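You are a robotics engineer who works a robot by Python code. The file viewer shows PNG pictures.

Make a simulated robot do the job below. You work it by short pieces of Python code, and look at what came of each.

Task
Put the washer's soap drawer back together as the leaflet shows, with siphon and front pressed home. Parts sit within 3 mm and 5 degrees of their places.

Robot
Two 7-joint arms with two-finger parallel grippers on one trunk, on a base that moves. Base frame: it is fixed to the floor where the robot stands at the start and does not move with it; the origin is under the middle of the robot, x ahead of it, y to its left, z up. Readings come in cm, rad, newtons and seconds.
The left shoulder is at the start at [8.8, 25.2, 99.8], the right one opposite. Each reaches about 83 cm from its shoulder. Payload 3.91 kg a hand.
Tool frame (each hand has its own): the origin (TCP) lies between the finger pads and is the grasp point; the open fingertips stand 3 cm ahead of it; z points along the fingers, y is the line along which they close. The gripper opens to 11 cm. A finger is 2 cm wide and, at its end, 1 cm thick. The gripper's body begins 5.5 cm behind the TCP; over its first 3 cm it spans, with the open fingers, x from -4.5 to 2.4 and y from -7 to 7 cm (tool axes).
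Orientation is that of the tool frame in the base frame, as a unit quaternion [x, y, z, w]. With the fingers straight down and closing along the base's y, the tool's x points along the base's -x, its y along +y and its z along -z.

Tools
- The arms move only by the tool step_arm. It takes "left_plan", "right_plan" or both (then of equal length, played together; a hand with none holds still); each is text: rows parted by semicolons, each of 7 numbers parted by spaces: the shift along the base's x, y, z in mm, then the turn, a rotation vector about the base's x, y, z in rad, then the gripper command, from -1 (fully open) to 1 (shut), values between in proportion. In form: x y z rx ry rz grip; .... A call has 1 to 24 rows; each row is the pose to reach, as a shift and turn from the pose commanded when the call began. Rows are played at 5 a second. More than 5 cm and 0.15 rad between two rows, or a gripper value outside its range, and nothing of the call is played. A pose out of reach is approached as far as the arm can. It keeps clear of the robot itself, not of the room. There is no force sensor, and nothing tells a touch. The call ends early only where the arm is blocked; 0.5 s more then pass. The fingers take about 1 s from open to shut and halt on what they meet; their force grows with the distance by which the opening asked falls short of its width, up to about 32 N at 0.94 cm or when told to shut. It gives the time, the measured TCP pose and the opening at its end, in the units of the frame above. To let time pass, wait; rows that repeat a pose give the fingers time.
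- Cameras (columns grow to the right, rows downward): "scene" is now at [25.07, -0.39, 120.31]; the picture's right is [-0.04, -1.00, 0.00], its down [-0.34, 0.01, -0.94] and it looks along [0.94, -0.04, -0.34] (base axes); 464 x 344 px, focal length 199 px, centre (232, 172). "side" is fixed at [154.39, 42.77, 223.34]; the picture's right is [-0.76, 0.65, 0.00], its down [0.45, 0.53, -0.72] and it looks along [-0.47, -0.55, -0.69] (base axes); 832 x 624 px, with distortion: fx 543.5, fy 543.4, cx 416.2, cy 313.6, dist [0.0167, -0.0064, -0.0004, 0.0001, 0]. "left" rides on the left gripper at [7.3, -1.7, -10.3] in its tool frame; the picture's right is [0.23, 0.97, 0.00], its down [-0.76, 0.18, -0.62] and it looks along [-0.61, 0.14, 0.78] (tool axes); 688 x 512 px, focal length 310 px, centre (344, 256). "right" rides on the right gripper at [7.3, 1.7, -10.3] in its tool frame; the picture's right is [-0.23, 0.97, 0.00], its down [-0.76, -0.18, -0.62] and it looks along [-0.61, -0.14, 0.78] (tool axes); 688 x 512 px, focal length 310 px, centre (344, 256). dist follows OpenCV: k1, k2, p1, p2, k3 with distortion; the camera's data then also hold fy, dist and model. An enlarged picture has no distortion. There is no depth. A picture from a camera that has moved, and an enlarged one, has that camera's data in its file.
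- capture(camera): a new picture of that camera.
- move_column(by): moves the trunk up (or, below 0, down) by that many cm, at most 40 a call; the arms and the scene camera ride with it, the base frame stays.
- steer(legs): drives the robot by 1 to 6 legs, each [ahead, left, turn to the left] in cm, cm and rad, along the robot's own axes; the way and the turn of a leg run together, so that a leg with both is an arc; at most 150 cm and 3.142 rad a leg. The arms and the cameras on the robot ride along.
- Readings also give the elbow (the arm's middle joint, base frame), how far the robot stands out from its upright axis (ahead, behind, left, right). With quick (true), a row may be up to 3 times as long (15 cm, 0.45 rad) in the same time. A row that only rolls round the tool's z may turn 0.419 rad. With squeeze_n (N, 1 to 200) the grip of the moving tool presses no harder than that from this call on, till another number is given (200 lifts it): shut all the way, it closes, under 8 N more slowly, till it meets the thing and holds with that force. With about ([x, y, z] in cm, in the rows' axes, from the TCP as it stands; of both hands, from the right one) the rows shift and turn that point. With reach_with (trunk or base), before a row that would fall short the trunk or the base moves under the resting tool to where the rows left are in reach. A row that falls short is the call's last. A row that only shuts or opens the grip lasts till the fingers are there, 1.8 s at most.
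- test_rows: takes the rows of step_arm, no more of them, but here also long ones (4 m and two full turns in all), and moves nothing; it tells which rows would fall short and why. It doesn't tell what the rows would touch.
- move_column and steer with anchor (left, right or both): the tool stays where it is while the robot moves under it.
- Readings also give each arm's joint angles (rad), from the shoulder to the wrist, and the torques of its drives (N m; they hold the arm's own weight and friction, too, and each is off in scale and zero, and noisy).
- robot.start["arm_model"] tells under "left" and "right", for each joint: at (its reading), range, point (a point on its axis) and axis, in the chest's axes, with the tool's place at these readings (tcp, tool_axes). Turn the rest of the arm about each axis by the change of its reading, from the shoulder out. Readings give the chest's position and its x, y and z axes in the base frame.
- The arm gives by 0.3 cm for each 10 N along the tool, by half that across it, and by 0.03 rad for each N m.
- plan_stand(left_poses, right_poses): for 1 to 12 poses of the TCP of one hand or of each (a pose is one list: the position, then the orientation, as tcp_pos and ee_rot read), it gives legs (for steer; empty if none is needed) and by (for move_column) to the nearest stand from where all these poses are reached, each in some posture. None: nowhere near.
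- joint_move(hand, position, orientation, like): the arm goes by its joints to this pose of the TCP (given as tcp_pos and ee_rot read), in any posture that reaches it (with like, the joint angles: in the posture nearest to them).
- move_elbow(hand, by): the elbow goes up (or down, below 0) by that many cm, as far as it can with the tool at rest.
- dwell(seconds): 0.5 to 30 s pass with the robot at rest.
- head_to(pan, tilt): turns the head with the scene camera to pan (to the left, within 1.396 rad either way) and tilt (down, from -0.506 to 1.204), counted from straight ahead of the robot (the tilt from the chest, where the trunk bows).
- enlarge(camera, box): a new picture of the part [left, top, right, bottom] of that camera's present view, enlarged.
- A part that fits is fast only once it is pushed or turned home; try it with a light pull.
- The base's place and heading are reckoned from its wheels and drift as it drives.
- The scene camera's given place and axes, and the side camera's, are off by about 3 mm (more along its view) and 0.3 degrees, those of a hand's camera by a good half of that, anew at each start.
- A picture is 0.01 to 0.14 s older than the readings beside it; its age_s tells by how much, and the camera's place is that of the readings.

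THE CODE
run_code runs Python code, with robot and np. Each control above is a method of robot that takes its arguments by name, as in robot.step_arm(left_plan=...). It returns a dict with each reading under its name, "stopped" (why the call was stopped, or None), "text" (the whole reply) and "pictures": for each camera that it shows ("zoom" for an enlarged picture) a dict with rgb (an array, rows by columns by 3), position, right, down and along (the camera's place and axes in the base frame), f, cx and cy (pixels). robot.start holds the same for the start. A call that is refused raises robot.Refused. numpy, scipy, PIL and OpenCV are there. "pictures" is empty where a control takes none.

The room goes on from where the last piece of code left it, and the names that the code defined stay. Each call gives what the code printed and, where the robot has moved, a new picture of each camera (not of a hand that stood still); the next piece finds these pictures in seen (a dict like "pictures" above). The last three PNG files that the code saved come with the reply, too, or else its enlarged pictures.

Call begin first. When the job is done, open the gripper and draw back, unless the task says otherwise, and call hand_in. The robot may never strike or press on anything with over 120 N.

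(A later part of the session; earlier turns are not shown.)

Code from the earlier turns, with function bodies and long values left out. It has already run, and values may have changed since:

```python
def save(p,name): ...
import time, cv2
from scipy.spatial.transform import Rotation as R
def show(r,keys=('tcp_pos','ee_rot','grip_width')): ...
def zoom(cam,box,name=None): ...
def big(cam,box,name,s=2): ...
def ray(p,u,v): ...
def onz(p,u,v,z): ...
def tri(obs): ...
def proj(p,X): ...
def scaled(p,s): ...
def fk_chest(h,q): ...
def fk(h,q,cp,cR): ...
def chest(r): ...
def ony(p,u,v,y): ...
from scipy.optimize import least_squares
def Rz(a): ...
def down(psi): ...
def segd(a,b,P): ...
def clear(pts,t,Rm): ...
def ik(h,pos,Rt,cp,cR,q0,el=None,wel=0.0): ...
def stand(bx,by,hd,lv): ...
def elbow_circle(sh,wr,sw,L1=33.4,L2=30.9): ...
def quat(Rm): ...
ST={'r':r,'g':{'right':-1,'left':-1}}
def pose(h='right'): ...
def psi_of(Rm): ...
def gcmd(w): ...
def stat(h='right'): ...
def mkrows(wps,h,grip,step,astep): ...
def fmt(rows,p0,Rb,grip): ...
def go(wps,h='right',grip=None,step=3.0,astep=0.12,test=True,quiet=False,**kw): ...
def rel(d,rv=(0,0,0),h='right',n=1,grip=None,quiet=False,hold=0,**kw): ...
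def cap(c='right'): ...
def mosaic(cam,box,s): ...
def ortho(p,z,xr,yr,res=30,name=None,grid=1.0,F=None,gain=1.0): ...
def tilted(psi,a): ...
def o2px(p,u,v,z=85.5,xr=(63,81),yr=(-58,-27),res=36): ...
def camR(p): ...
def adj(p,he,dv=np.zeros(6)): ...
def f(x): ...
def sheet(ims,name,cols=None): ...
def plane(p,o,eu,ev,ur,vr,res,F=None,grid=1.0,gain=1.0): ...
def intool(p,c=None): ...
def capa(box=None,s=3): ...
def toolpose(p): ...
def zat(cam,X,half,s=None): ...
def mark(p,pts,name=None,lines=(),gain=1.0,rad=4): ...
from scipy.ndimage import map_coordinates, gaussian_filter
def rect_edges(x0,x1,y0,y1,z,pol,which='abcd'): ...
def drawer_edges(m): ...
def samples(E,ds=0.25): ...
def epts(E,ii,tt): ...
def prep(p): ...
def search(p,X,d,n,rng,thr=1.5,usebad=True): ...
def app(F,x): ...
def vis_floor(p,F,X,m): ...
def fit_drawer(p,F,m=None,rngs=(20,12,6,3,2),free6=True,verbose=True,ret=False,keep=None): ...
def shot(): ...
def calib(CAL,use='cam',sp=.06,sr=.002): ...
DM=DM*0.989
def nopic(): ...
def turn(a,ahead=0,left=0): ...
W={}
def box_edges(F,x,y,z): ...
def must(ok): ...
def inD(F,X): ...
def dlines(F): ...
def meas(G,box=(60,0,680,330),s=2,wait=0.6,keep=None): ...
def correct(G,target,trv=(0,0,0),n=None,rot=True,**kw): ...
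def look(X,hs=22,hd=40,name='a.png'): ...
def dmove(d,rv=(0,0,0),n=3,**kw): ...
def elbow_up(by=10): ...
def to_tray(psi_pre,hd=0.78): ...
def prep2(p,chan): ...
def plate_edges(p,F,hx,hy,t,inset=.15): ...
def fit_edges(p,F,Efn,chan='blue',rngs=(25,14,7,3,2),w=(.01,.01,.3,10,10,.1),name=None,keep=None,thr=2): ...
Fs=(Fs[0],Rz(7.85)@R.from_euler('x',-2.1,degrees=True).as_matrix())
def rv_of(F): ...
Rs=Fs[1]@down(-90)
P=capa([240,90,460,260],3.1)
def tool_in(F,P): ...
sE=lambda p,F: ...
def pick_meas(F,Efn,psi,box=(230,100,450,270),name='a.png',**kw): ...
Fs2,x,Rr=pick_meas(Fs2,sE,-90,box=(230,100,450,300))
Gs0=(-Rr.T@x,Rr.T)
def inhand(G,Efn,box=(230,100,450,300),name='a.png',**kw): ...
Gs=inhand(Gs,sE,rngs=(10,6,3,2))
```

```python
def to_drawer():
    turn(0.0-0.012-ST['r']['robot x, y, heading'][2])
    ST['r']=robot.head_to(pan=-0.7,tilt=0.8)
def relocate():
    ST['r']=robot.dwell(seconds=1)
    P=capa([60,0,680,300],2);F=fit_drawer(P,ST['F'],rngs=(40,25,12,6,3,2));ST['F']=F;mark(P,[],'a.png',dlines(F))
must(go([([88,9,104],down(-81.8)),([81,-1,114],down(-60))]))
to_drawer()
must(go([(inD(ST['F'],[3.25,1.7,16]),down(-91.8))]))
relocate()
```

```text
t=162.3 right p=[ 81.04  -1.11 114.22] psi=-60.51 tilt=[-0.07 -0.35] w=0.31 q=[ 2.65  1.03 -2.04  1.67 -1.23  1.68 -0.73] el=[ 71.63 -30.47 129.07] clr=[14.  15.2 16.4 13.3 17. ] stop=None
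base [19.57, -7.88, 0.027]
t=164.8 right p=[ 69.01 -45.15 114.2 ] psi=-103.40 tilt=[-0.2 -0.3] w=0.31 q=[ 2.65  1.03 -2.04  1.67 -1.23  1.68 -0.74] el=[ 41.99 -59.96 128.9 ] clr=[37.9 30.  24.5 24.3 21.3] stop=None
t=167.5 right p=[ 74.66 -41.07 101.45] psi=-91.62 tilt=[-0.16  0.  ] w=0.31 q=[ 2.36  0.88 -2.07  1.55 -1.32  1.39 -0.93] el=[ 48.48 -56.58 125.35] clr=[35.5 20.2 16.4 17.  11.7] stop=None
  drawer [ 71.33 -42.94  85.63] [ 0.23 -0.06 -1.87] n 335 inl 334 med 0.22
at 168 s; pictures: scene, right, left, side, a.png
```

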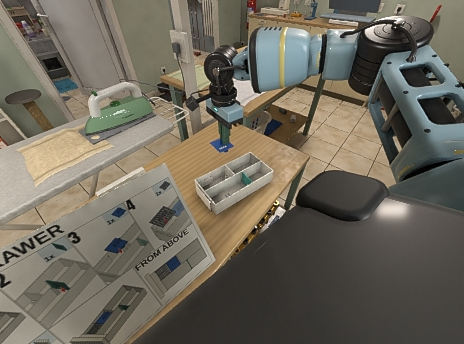

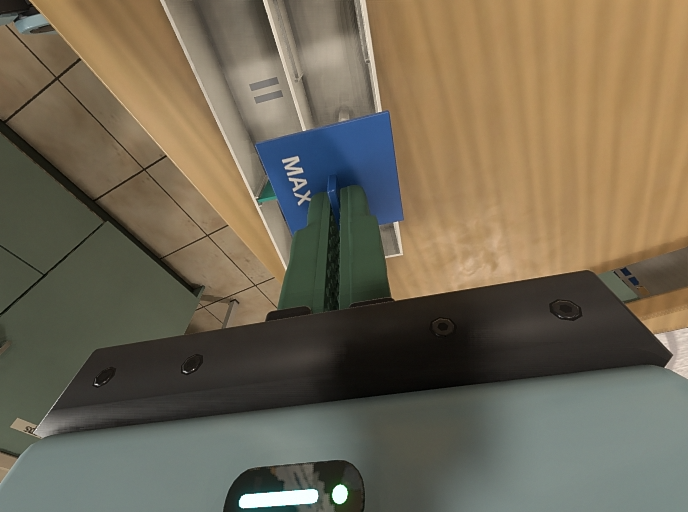

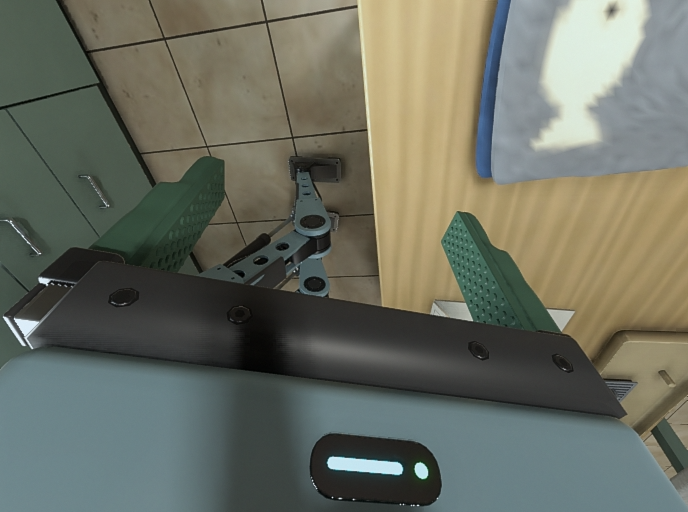

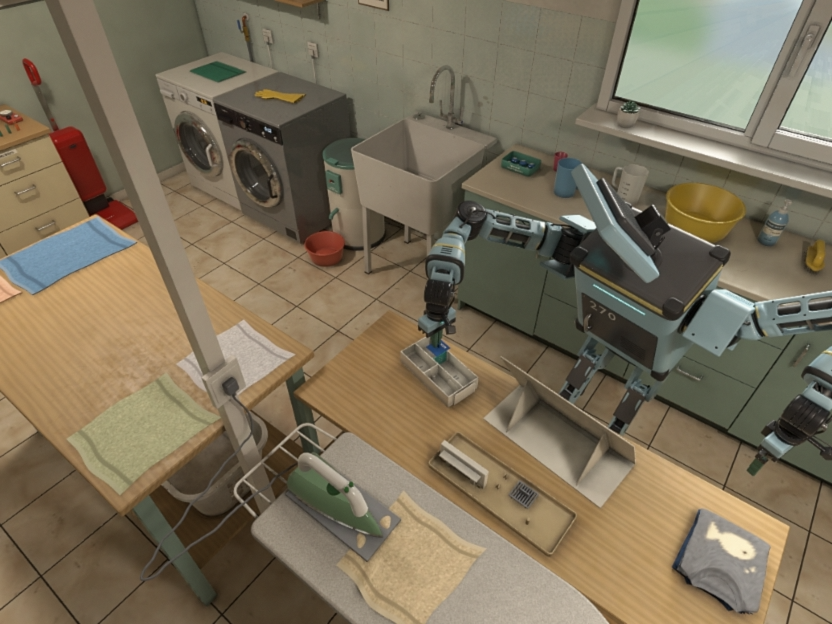

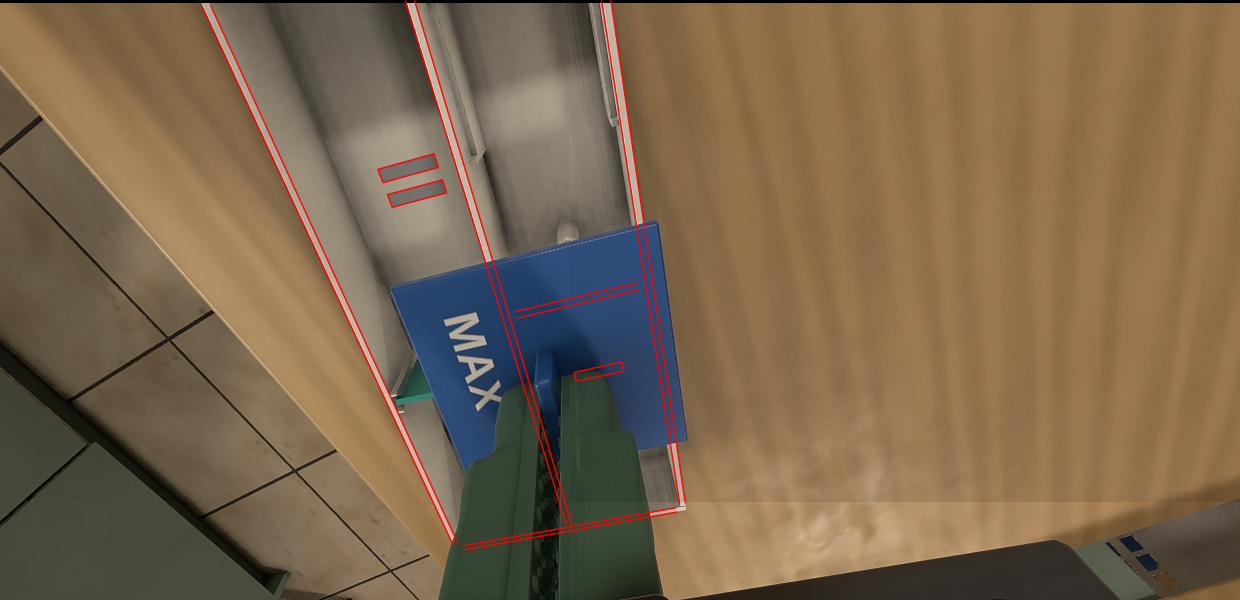

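```python
def flat(F): return (F[0],Rz(np.degrees(np.arctan2(F[1][1,0],F[1][0,0]))))
def fit_drawer(p,F,m=None,rngs=(20,12,6,3,2),free6=True,verbose=True,ret=False,keep=None,wt=500):
    m=DM if m is None else m;F=flat(F)
    prep(p);E=drawer_edges(m);ii,tt=samples(E);X,d,n=epts(E,ii,tt)
    if keep is not None:
        k=keep(X);X,d,n,ii,tt=X[k],d[k],n[k],ii[k],tt[k]
    for rng in rngs:
        mm,nn,ok=search(p,X@F[1].T+F[0],d@F[1].T,n@F[1].T,rng);ok&=vis_floor(p,F,X,m)
        w=np.array([.01,.01,.3,wt,wt,.1]) if free6 and rng<7 else np.array([.01,.01,30,5000,5000,.1])
        t0=np.r_[0,0,0,F[1][2,1],-F[1][2,0],0]
        def f(x):
            G=app(F,x);return np.r_[np.sum((proj(p,X[ok]@G[1].T+G[0])-mm[ok])*nn[ok],1),w*(x+t0)]
        s=least_squares(f,np.zeros(6),loss='cauchy',f_scale=max(.6,rng/6));F=app(F,s.x)
    res=s.fun[:-6];cross=(abs(d[ok][:,0])>.9)&(abs(res)<1)
    if verbose: print('  drawer',F[0],np.degrees(R.from_matrix(F[1]).as_rotvec()),'n',ok.sum(),'inl',(abs(res)<1).sum(),'cross',cross.sum(),'med',np.median(abs(res)).round(2))
    return F
BX=(60,0,480,330)
TS=np.array([3.255,2.80,0])
correct(Gs,TS+[0,0,4],box=BX,s=3)
correct(Gs,TS+[0,0,1.9],box=BX,s=3,rot=False)
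x,rv,*_=meas(Gs,box=BX,s=3)
mark(ST['P'],[],'b.png',dlines(ST['F']))
look(inD(ST['F'],[3.2,2,0]),24,40);
```

```text
drawer [ 71.34 -42.92  85.59] [ 0.01  0.05 -1.87] n 292 inl 269 cross 47 med 0.15
  part in drawer [ 3.19  2.85 12.87] rot [0.29 0.4  0.03] tool [ 74.59 -41.3  101.58]
t=171.2 right p=[ 74.91 -41.35  92.59] psi=-91.78 tilt=[-0.33 -0.32] w=0.31 q=[ 2.2   0.85 -2.12  1.54 -1.4   1.21 -0.91] el=[ 49.84 -55.82 121.93] clr=[34.1 17.1 16.  17.3 11.1] stop=None
  drawer [ 71.42 -42.99  85.56] [ 0.06  0.01 -1.94] n 240 inl 223 cross 27 med 0.14
  part in drawer [3.43 2.74 3.95] rot [-0.05  0.03  0.05] tool [ 74.88 -41.47  92.64]
t=172.6 right p=[ 74.67 -41.25  90.51] psi=-91.78 tilt=[-0.33 -0.32] w=0.31 q=[ 2.17  0.85 -2.13  1.54 -1.42  1.18 -0.9 ] el=[ 50.06 -55.69 120.95] clr=[33.8 16.6 15.9 17.4 11.4] stop=None
  drawer [ 71.44 -42.92  85.51] [ 0.09 -0.08 -1.94] n 222 inl 203 cross 29 med 0.13
  part in drawer [3.15 2.79 2.03] rot [-0.09  0.08  0.08] tool [ 74.62 -41.35  90.67]
at 173 s; pictures: scene, right, side, b.png, a.png
```

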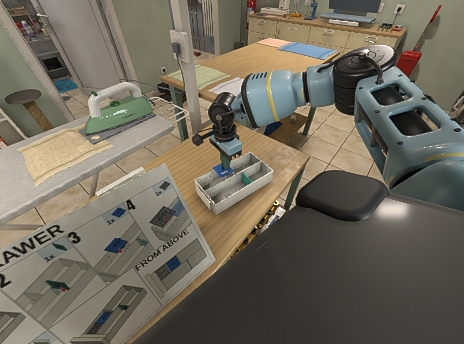

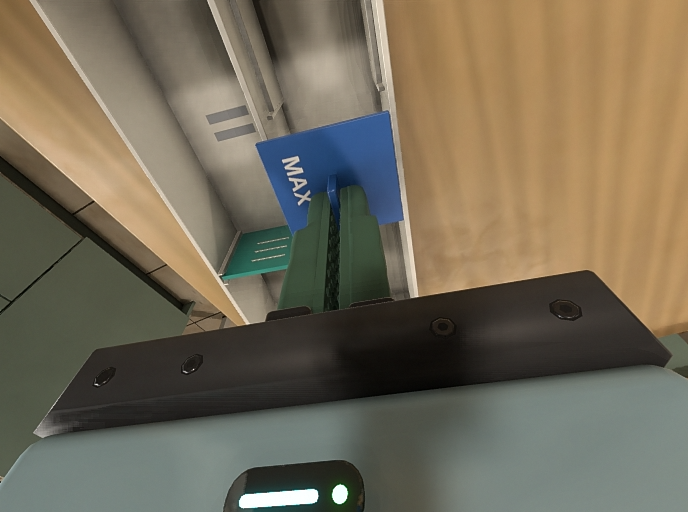

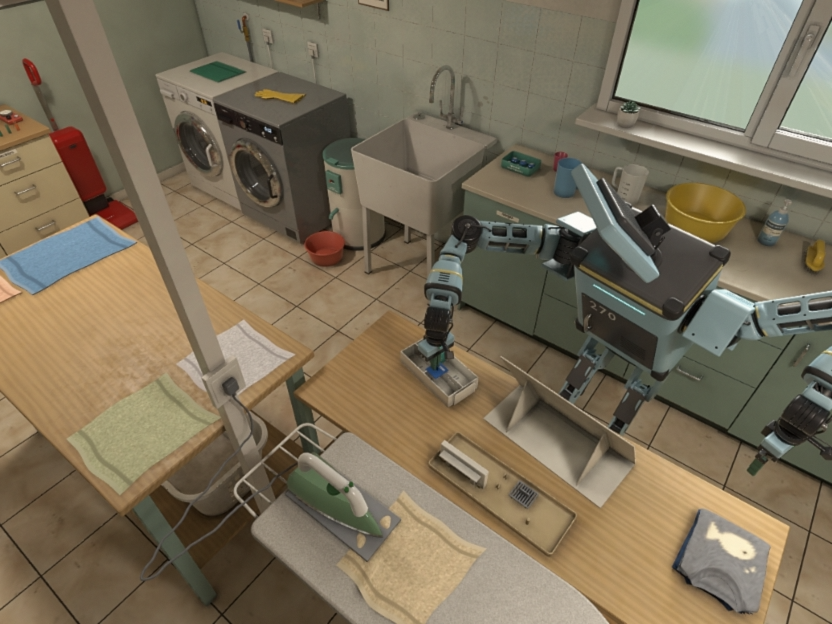

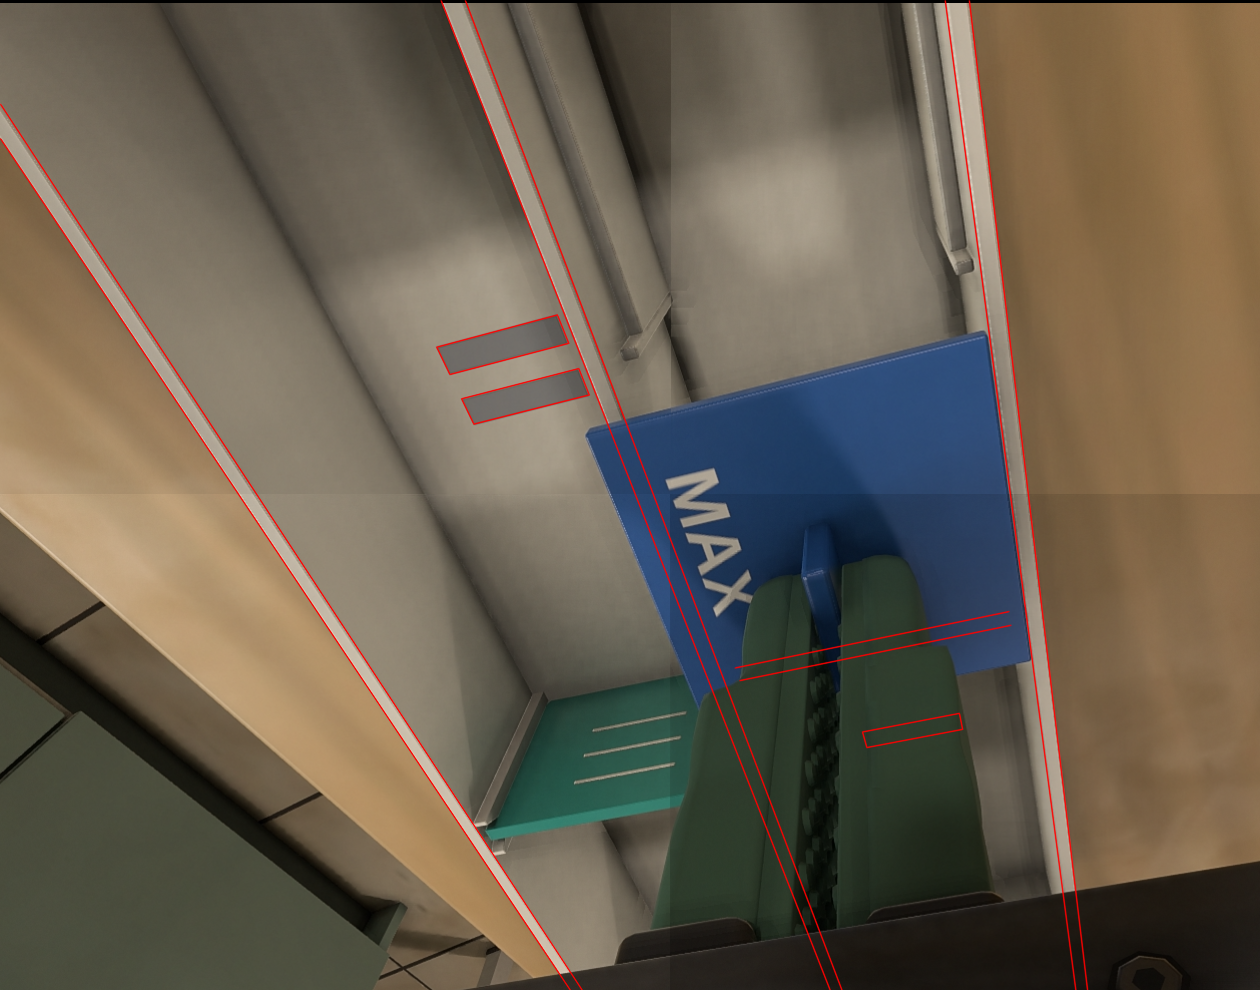

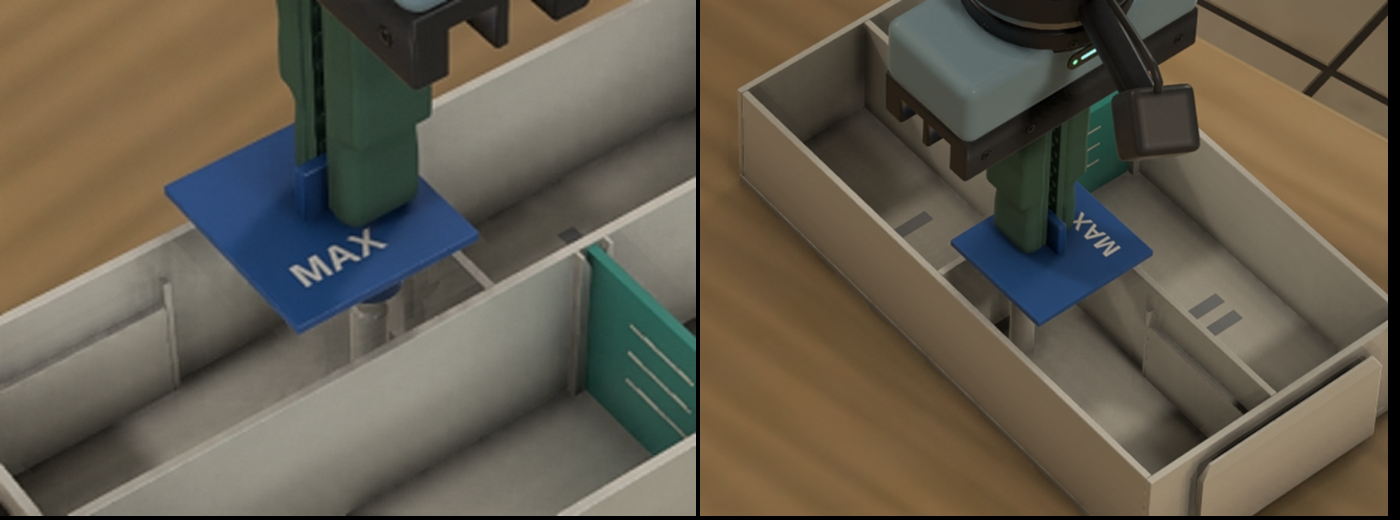

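```python
dmove([0.07,0,-0.75]);x,*_=meas(Gs,box=BX,s=3)
dmove([np.clip(TS[0]-x[0],-.1,.1)*.7,np.clip(TS[1]-x[1],-.1,.1)*.7,0.45-x[2]]);x,*_=meas(Gs,box=BX,s=3)
Gs=inhand(Gs,sE,rngs=(10,6,3,2),name=None)
look(inD(ST['F'],[3.2,2,0]),24,40);
```

```text
t=174.2 right p=[ 74.69 -41.3   90.  ] psi=-91.78 tilt=[-0.33 -0.32] w=0.31 q=[ 2.15  0.85 -2.13  1.52 -1.42  1.16 -0.9 ] el=[ 49.92 -55.99 121.06] clr=[33.6 16.5 16.  17.5 11.6] stop=None
  drawer [ 71.42 -42.96  85.62] [ 0.07  0.01 -1.93] n 202 inl 184 cross 23 med 0.12
  part in drawer [3.26 2.81 1.33] rot [-0.08  0.08  0.08] tool [ 74.71 -41.37  90.08]
t=175.8 right p=[ 74.85 -41.24  89.14] psi=-91.78 tilt=[-0.33 -0.32] w=0.31 q=[ 2.13  0.84 -2.13  1.51 -1.43  1.15 -0.9 ] el=[ 50.2  -55.59 120.45] clr=[33.4 16.3 16.  17.6 11.8] stop=None
  drawer [ 71.28 -42.85  85.7 ] [ 0.21  0.   -1.95] n 223 inl 198 cross 32 med 0.16
  part in drawer [3.27 2.82 0.41] rot [-0.12  0.08  0.1 ] tool [ 74.58 -41.25  89.24]
  fit [1.12 0.01 3.13] n 184 per edge [45 13 60 66] med 0.07
at 177 s; pictures: scene, right, side, a.png
```

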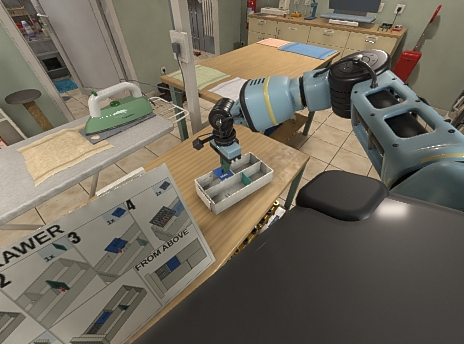

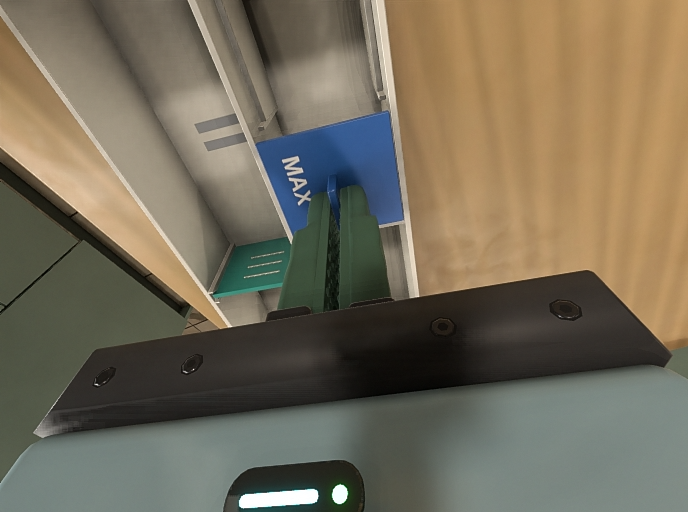

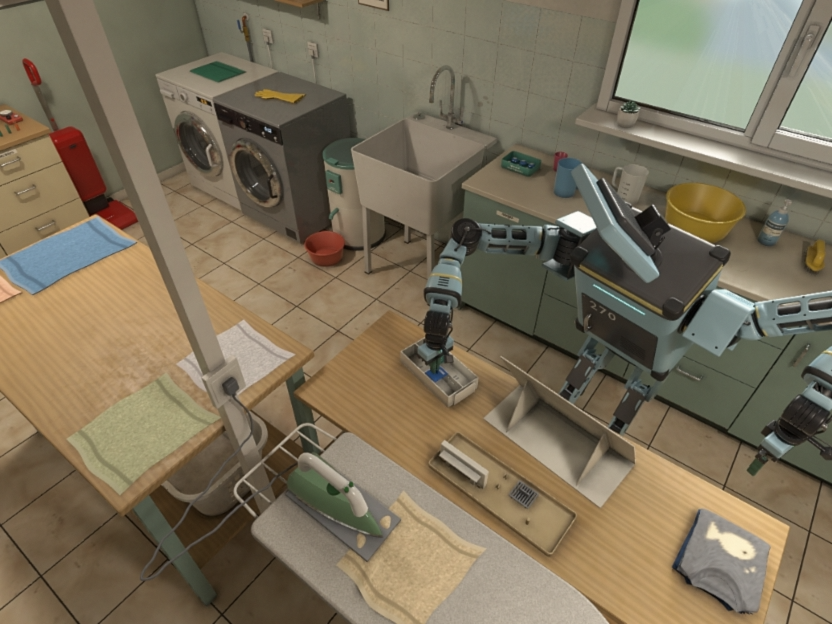

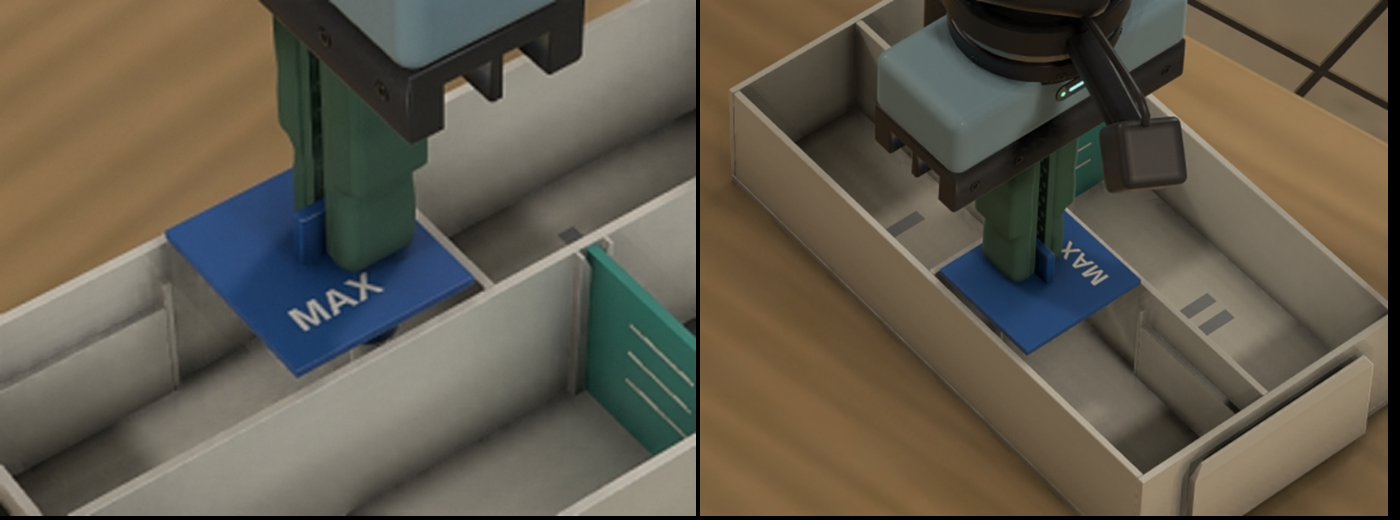

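```python
cmd=x[2]
def push(G,dz,box=BX,s=2):
    global cmd
    r=dmove([0,0,dz],quiet=True);cmd+=dz
    x,rv,*_=meas(G,box=box,s=s)
    print(f'cmd {cmd:.2f} actual {x[2]:.2f} lag {x[2]-cmd:.2f}',r['stopped'],np.array(ST['r']['right_joint torques']))
    return x
for i in range(7):
    x=push(Gs,-0.4)
    if x[2]-cmd>0.3: break
Gs2=inhand(Gs,sE,rngs=(10,6,3,2),name=None)
look(inD(ST['F'],[3.2,2,0]),24,40);
```

```text
drawer [ 71.35 -42.8   85.57] [ 0.02  0.05 -1.89] n 254 inl 224 cross 43 med 0.21
  part in drawer [ 3.28  2.81 -0.05] rot [-0.2  -0.28  0.03] tool [ 74.67 -41.21  88.65]
cmd 0.01 actual -0.05 lag -0.06 None [17.92 -0.47  7.69 -1.75  0.17 -0.13  0.16]
  drawer [ 71.45 -42.93  85.58] [ 0.01 -0.03 -1.71] n 239 inl 221 cross 37 med 0.24
  part in drawer [ 3.2   2.71 -0.42] rot [-0.07 -0.31 -0.04] tool [ 74.67 -41.42  88.3 ]
cmd -0.39 actual -0.42 lag -0.03 None [17.75 -1.13  7.16 -1.81  0.11  0.11  0.18]
  drawer [ 71.48 -42.9   85.49] [-0.03 -0.03 -1.86] n 220 inl 199 cross 33 med 0.18
  part in drawer [ 3.21  2.74 -0.8 ] rot [-0.16 -0.34  0.03] tool [ 74.71 -41.37  87.82]
cmd -0.79 actual -0.80 lag -0.01 None [18.   -0.44  7.05 -1.59  0.13  0.04  0.17]
  drawer [ 71.35 -42.85  85.58] [-0.02  0.02 -1.92] n 211 inl 182 cross 37 med 0.14
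  part in drawer [ 3.25  2.73 -1.26] rot [-0.17 -0.32  0.04] tool [ 74.62 -41.33  87.44]
cmd -1.19 actual -1.26 lag -0.07 None [18.11 -0.53  7.13 -2.03  0.13  0.07  0.18]
  drawer [ 71.46 -42.87  85.56] [ 0.01 -0.02 -1.82] n 203 inl 176 cross 30 med 0.17
  part in drawer [ 3.21  2.75 -1.69] rot [-0.16 -0.33  0.04] tool [ 74.69 -41.33  87.  ]
cmd -1.59 actual -1.69 lag -0.10 None [17.93 -0.57  7.03 -1.73  0.14  0.06  0.16]
  drawer [ 71.53 -42.8   85.53] [-0.05 -0.07 -1.88] n 207 inl 172 cross 31 med 0.18
  part in drawer [ 3.24  2.77 -1.81] rot [-0.34 -0.31  0.04] tool [ 74.79 -41.24  86.86]
cmd -1.99 actual -1.81 lag 0.18 None [15.71 -0.05  5.94 -1.45  0.12 -0.19  0.16]
  drawer [ 71.53 -42.81  85.52] [-0.03 -0.06 -1.87] n 203 inl 176 cross 31 med 0.17
  part in drawer [ 3.25  2.77 -1.81] rot [-0.4  -0.33  0.01] tool [ 74.8  -41.24  86.85]
cmd -2.39 actual -1.81 lag 0.58 None [12.78 -0.66  4.44 -1.4   0.07 -0.72  0.16]
  fit [ 1.12 -0.    3.13] n 179 per edge [49 12 57 61] med 0.1
at 188 s; pictures: scene, right, side, a.png
```

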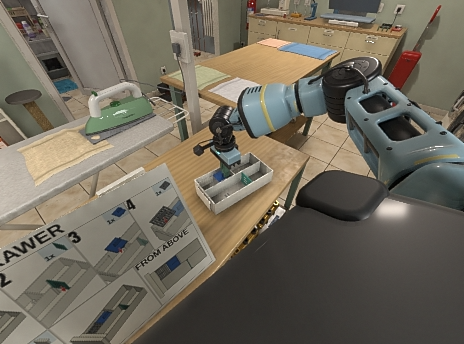

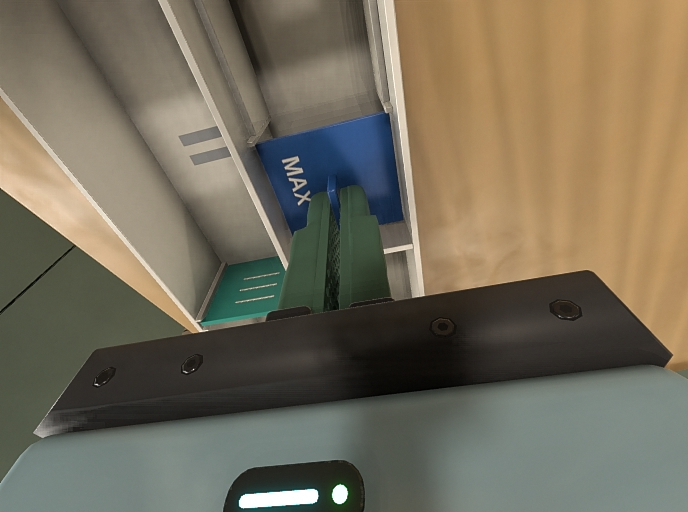

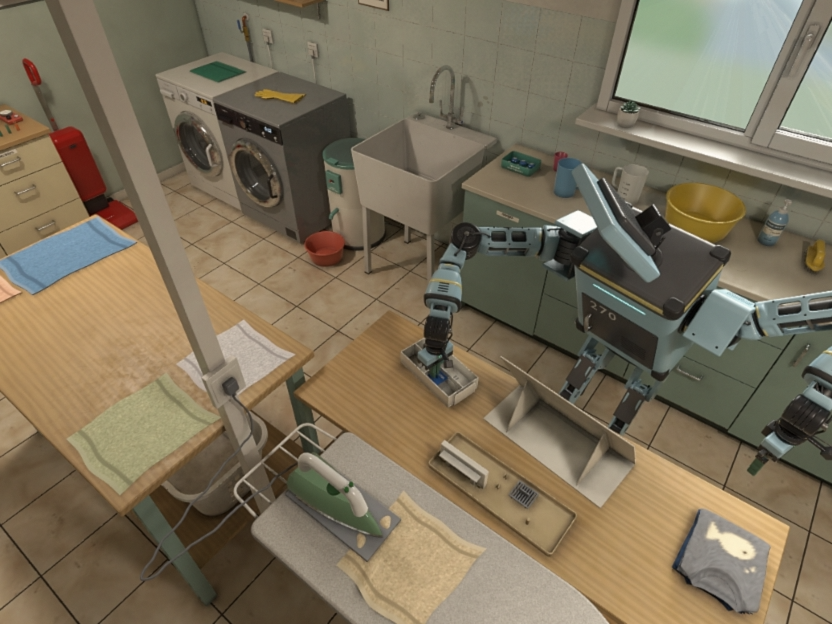

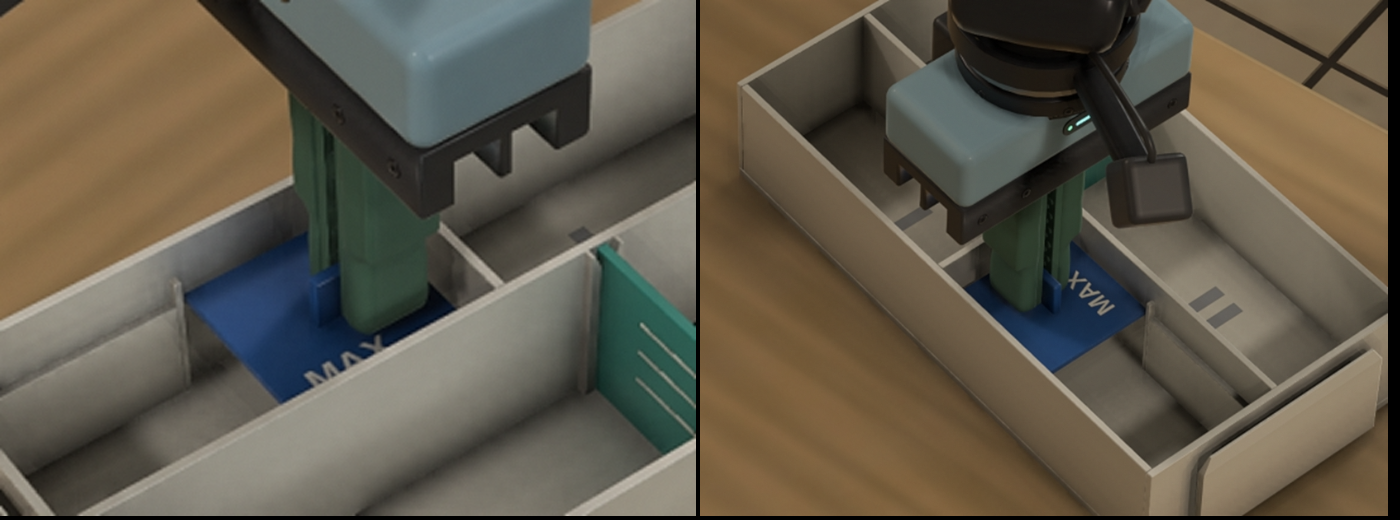

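```python
for i in range(2):
    x=push(Gs,-0.35)
    Gs2=inhand(Gs,sE,rngs=(10,6,3,2),name=None)
x=push(Gs,+1.2)
Gs2=inhand(Gs,sE,rngs=(10,6,3,2),name=None)
A0=look(inD(ST['F'],[3.2,2,0]),24,40);
```

```text
drawer [ 71.54 -42.8   85.53] [-0.03 -0.07 -1.89] n 210 inl 183 cross 28 med 0.18
  part in drawer [ 3.25  2.77 -1.81] rot [-0.41 -0.38  0.01] tool [ 74.81 -41.23  86.85]
cmd -2.74 actual -1.81 lag 0.93 None [10.25 -1.02  3.25 -1.3   0.11 -0.98  0.19]
  fit [ 1.12 -0.01  3.13] n 175 per edge [51 12 52 60] med 0.08
  drawer [ 71.55 -42.68  85.58] [ 0.   -0.03 -1.84] n 187 inl 169 cross 27 med 0.2
  part in drawer [ 3.25  2.77 -1.82] rot [-0.35 -0.52 -0.06] tool [ 74.81 -41.11  86.9 ]
cmd -3.09 actual -1.82 lag 1.27 None [ 6.58 -2.13  1.3  -0.21  0.38 -1.27  0.19]
  fit [ 1.12 -0.01  3.13] n 175 per edge [51 12 54 58] med 0.09
  drawer [ 71.4  -42.77  85.45] [-0.   -0.06 -1.88] n 207 inl 172 cross 33 med 0.16
  part in drawer [ 3.25  2.77 -1.73] rot [-0.26 -0.32  0.  ] tool [ 74.68 -41.2   86.86]
cmd -1.89 actual -1.73 lag 0.16 None [15.62 -1.04  5.85 -2.11  0.08 -0.16  0.17]
  fit [ 1.12 -0.    3.12] n 173 per edge [49 12 52 60] med 0.08
at 194 s; pictures: scene, side, a.png
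```

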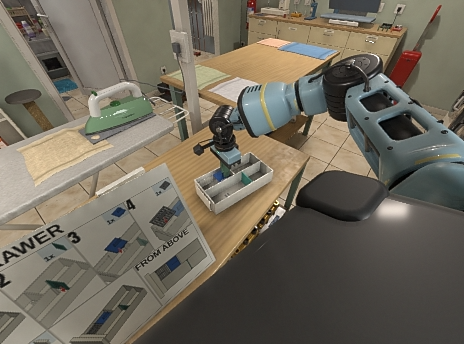

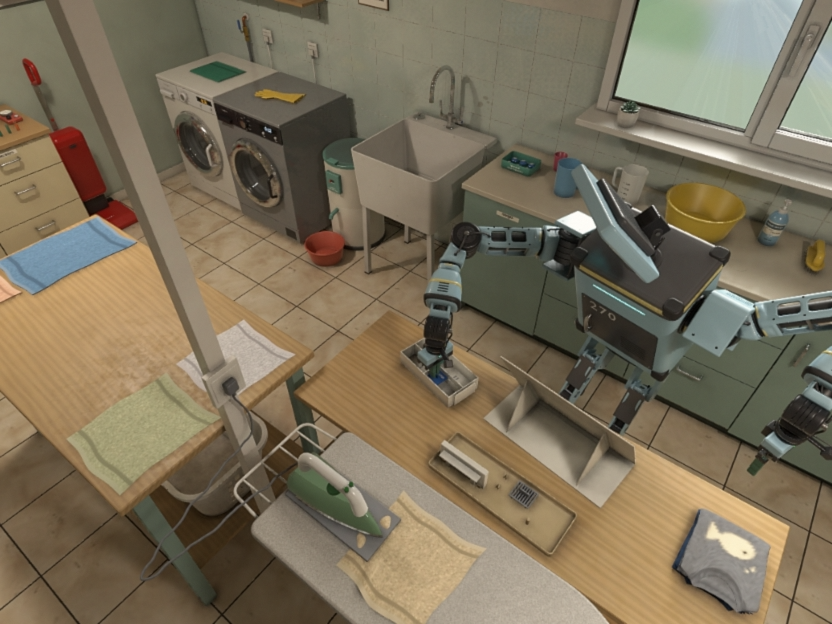

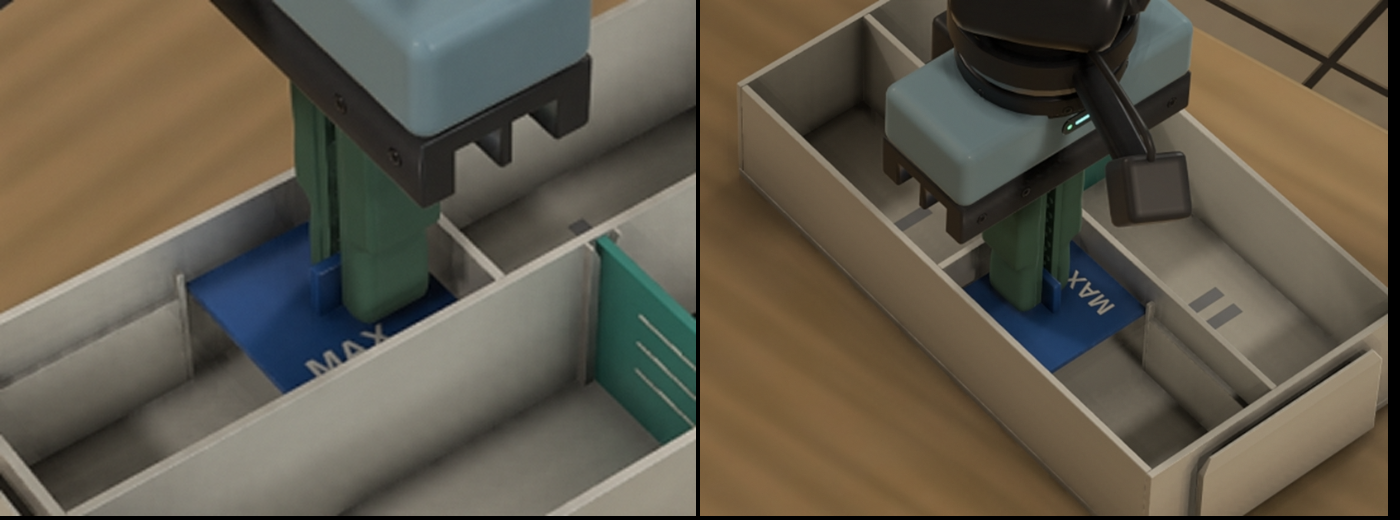

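```python
x=push(Gs,+0.35,s=3)
x=push(Gs,+0.35,s=3)
Gs2=inhand(Gs,sE,rngs=(10,6,3,2),name=None)
A1=look(inD(ST['F'],[3.2,2,0]),24,40);
```

```text
drawer [ 71.41 -42.77  85.45] [ 0.02 -0.06 -1.87] n 178 inl 155 cross 28 med 0.13
  part in drawer [ 3.25  2.77 -1.68] rot [-0.27 -0.28  0.02] tool [ 74.68 -41.2   86.91]
cmd -1.54 actual -1.68 lag -0.14 None [18.01 -0.93  7.09 -1.94  0.11  0.03  0.18]
  drawer [ 71.31 -42.82  85.78] [ 0.14 -0.74 -1.73] n 176 inl 155 cross 25 med 0.15
  part in drawer [ 3.24  2.76 -1.69] rot [-0.2   0.22 -0.06] tool [ 74.59 -41.26  87.26]
cmd -1.19 actual -1.69 lag -0.50 None [18.74 -0.63  7.78 -2.15  0.15  0.08  0.19]
  fit [1.12 0.01 3.13] n 175 per edge [47 12 55 61] med 0.09
at 197 s; pictures: scene, right, side, a.png
```

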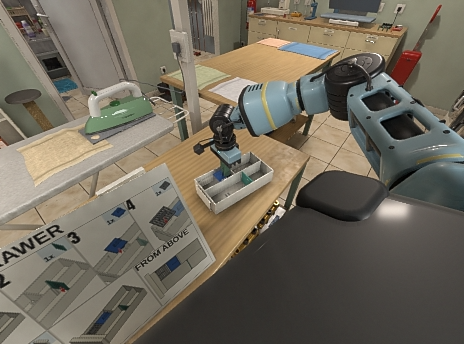

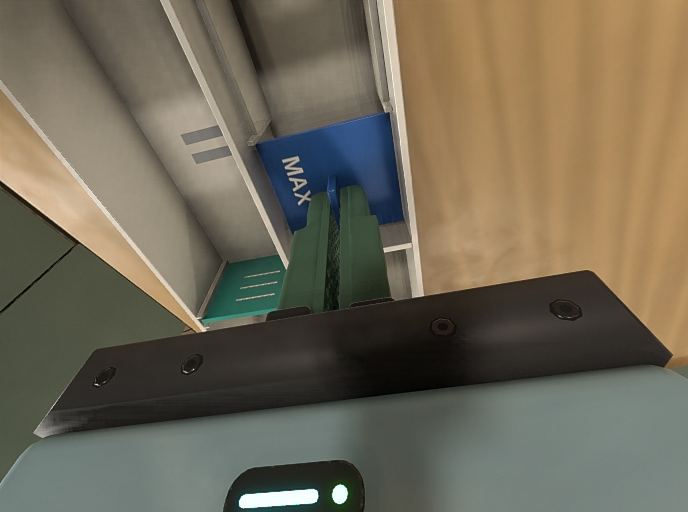

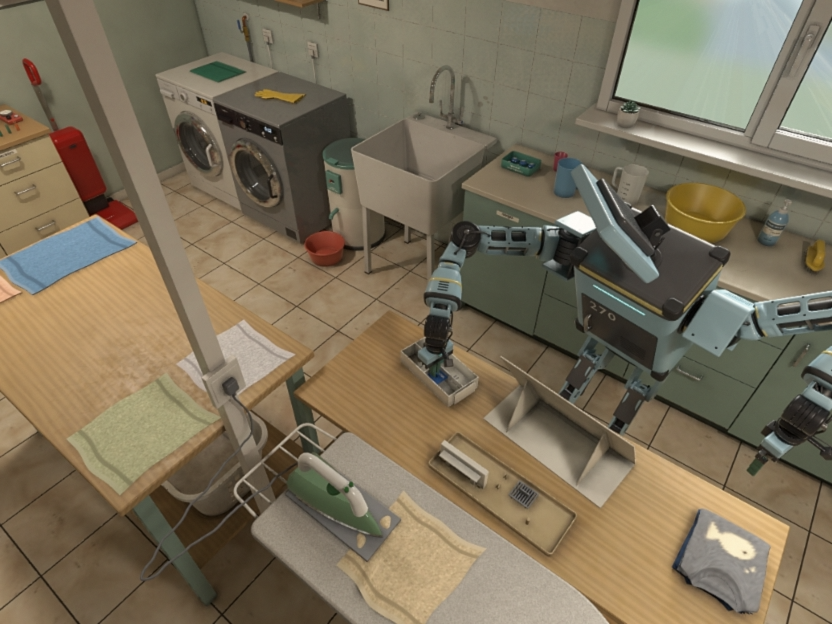

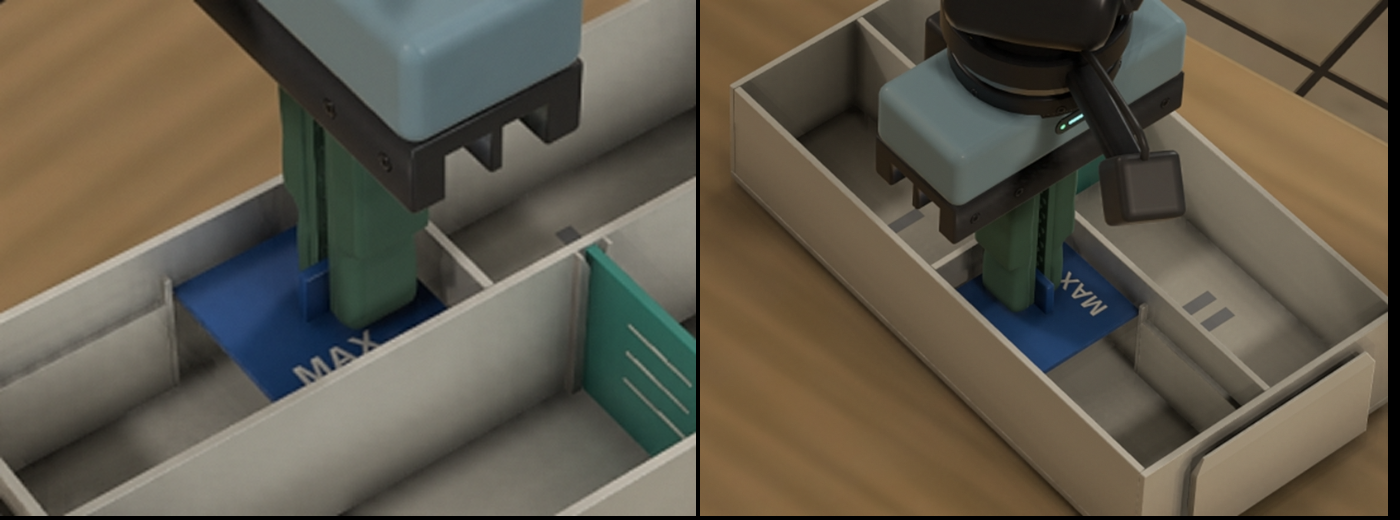

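```python
x=push(Gs,-0.5)
rel([0,0,0],grip=gcmd(1.5),hold=4)
dmove([0,0,6],n=5)
to_tray(-125)
must(go([([84,4,108],down(-81.7))],quiet=True,grip=gcmd(3.0)))
Fg=(np.array([83.1,3.9,81.6]),Rz(8.0))
must(go([(inD(Fg,[0,0,12]),down(-82))],quiet=True))
elbow_up(10)
must(go([(inD(Fg,[0,0,8]),down(-82))]))
ST['r']=robot.dwell(seconds=.6)
P=capa([230,60,450,230],3.1)
sheet([P['rgb'],ortho(P,0,(-4,4),(-4,4),65,F=Fg)],'a.png')
```

```text
drawer [ 71.51 -42.89  85.58] [-0.01  0.05 -1.8 ] n 205 inl 187 cross 33 med 0.23
  part in drawer [ 3.25  2.77 -1.69] rot [-0.19 -0.21 -0.01] tool [ 74.79 -41.33  87.01]
cmd -1.69 actual -1.69 lag -0.00 None [17.52 -0.01  6.48 -1.35  0.22  0.07  0.16]
t=200.1 right p=[ 74.75 -41.26  86.88] psi=-91.78 tilt=[-0.49 -0.15] w=1.47 q=[ 2.1   0.82 -2.15  1.49 -1.44  1.1  -0.9 ] el=[ 50.52 -55.07 119.22] clr=[32.7 15.8 15.9 17.7 12.3] stop=None
t=201.5 right p=[ 74.75 -41.22  92.99] psi=-91.78 tilt=[-0.41 -0.24] w=1.47 q=[ 2.21  0.86 -2.11  1.55 -1.41  1.23 -0.9 ] el=[ 49.56 -56.12 121.86] clr=[34.2 17.1 15.9 17.2 10.9] stop=None
base [19.5, -7.56, 0.762]
t=207.3 right p=[ 80.01  -2.52 114.07] psi=-82.94 tilt=[-0.14 -0.33] w=1.47 q=[ 2.95  0.9  -2.48  1.71 -1.04  1.46 -0.42] el=[ 68.4  -31.18 135.16] clr=[18.1 19.2 15.7 12.5 17.8] stop=None
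t=212.3 right p=[82.89  4.07 89.5 ] psi=-82.46 tilt=[0.08 0.09] w=2.98 q=[ 2.33  0.74 -2.45  1.52 -1.21  0.98 -0.39] el=[ 73.47 -20.48 124.75] clr=[ 9.4  5.5 10.5 11.1 12.8] stop=None
at 213 s; pictures: scene, right, left, side, a.png
```

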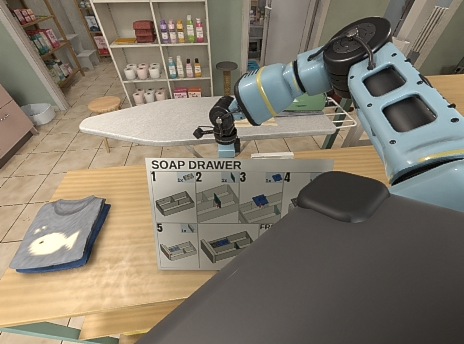

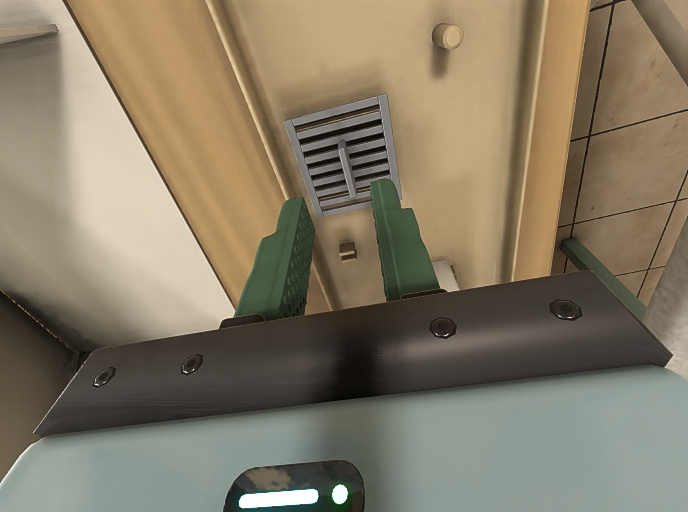

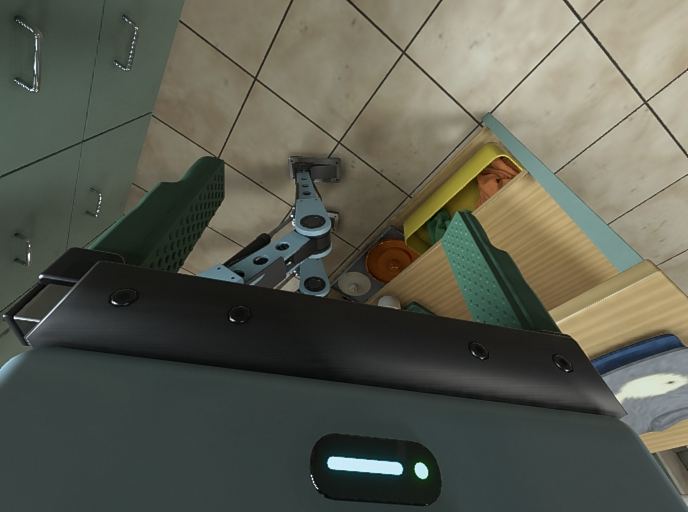

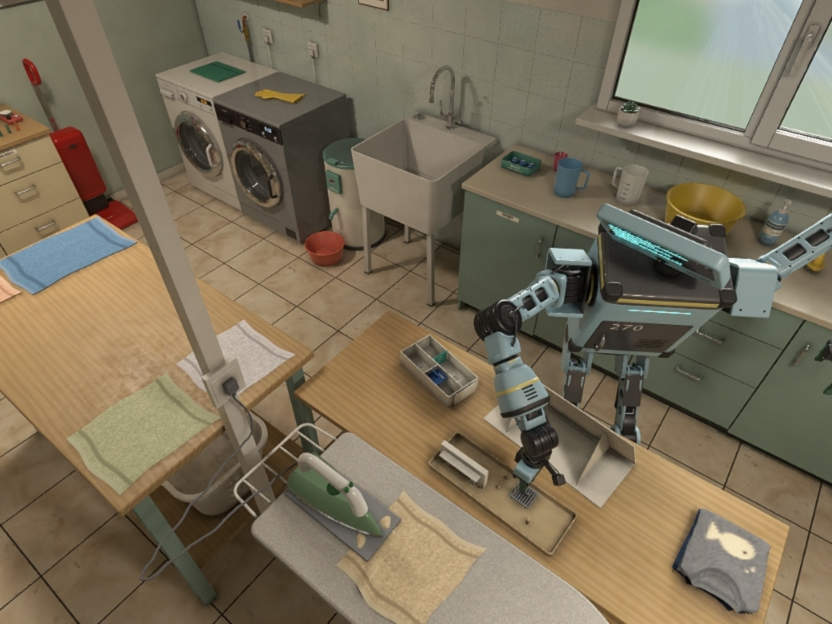

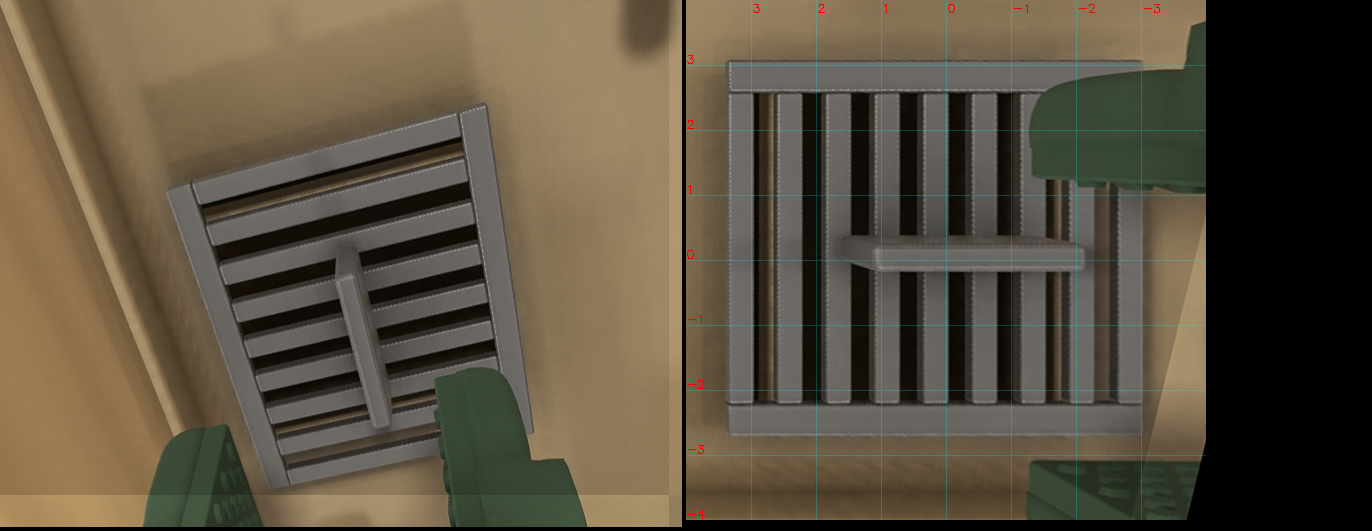

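```python
gE=lambda p,F:plate_edges(p,F,2.87,3.17,0.03)
Fg=(inD(Fg,[0.2,0.18,0]),Fg[1])
WG=dict(w=(.01,.01,.3,200,200,.1),rngs=(12,7,3,2))
Fg,x,Rr=pick_meas(Fg,gE,-90,box=(230,60,450,230),**WG)
dR=Fg[1]@down(-90)@(Fg[1]@Rr).T
rel(Fg[1]@(np.array([0,0,4.4])-x),R.from_matrix(dR).as_rotvec()*.7,n=4)
elbow_up(8)
Fg,x,Rr=pick_meas(Fg,gE,-90,box=(230,100,450,270),**WG)
rel(Fg[1]@(np.array([0,0,3.25])-x),n=3)
Fg,x,Rr=pick_meas(Fg,gE,-90,box=(230,110,450,275),**WG)
```

```text
fit [83.26  4.12 81.71] n 227 per edge [75 42 67 43] med 0.06
  part rot [-0.11 -0.03  8.02] tool in part [-0.4 -0.2  7.8] [ 0.26  0.09 -0.52]
t=214.8 right p=[83.23  4.12 85.95] psi=-81.97 tilt=[-0.15 -0.17] w=2.98 q=[ 2.15  0.76 -2.31  1.45 -1.32  1.   -0.39] el=[ 73.93 -20.42 121.09] clr=[ 6.7  3.7 10.9 13.1 14.7] stop=None
  fit [83.24  4.14 81.69] n 171 per edge [34 45 38 54] med 0.07
  part rot [0.08 0.01 8.06] tool in part [-0.01 -0.11  4.44] [-0.26 -0.15 -0.02]
t=217.4 right p=[83.32  4.09 84.87] psi=-81.97 tilt=[-0.15 -0.17] w=2.98 q=[ 2.2   0.69 -2.46  1.44 -1.22  0.9  -0.42] el=[ 73.39 -18.72 122.55] clr=[ 7.6  3.8 11.1 13.5 15.2] stop=None
  fit [83.27  4.21 81.59] n 172 per edge [28 46 37 61] med 0.05
  part rot [0.03 0.11 7.97] tool in part [-0.01  0.04  3.28] [-0.25 -0.13 -0.  ]
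at 218 s; pictures: scene, right, side, a.png
```

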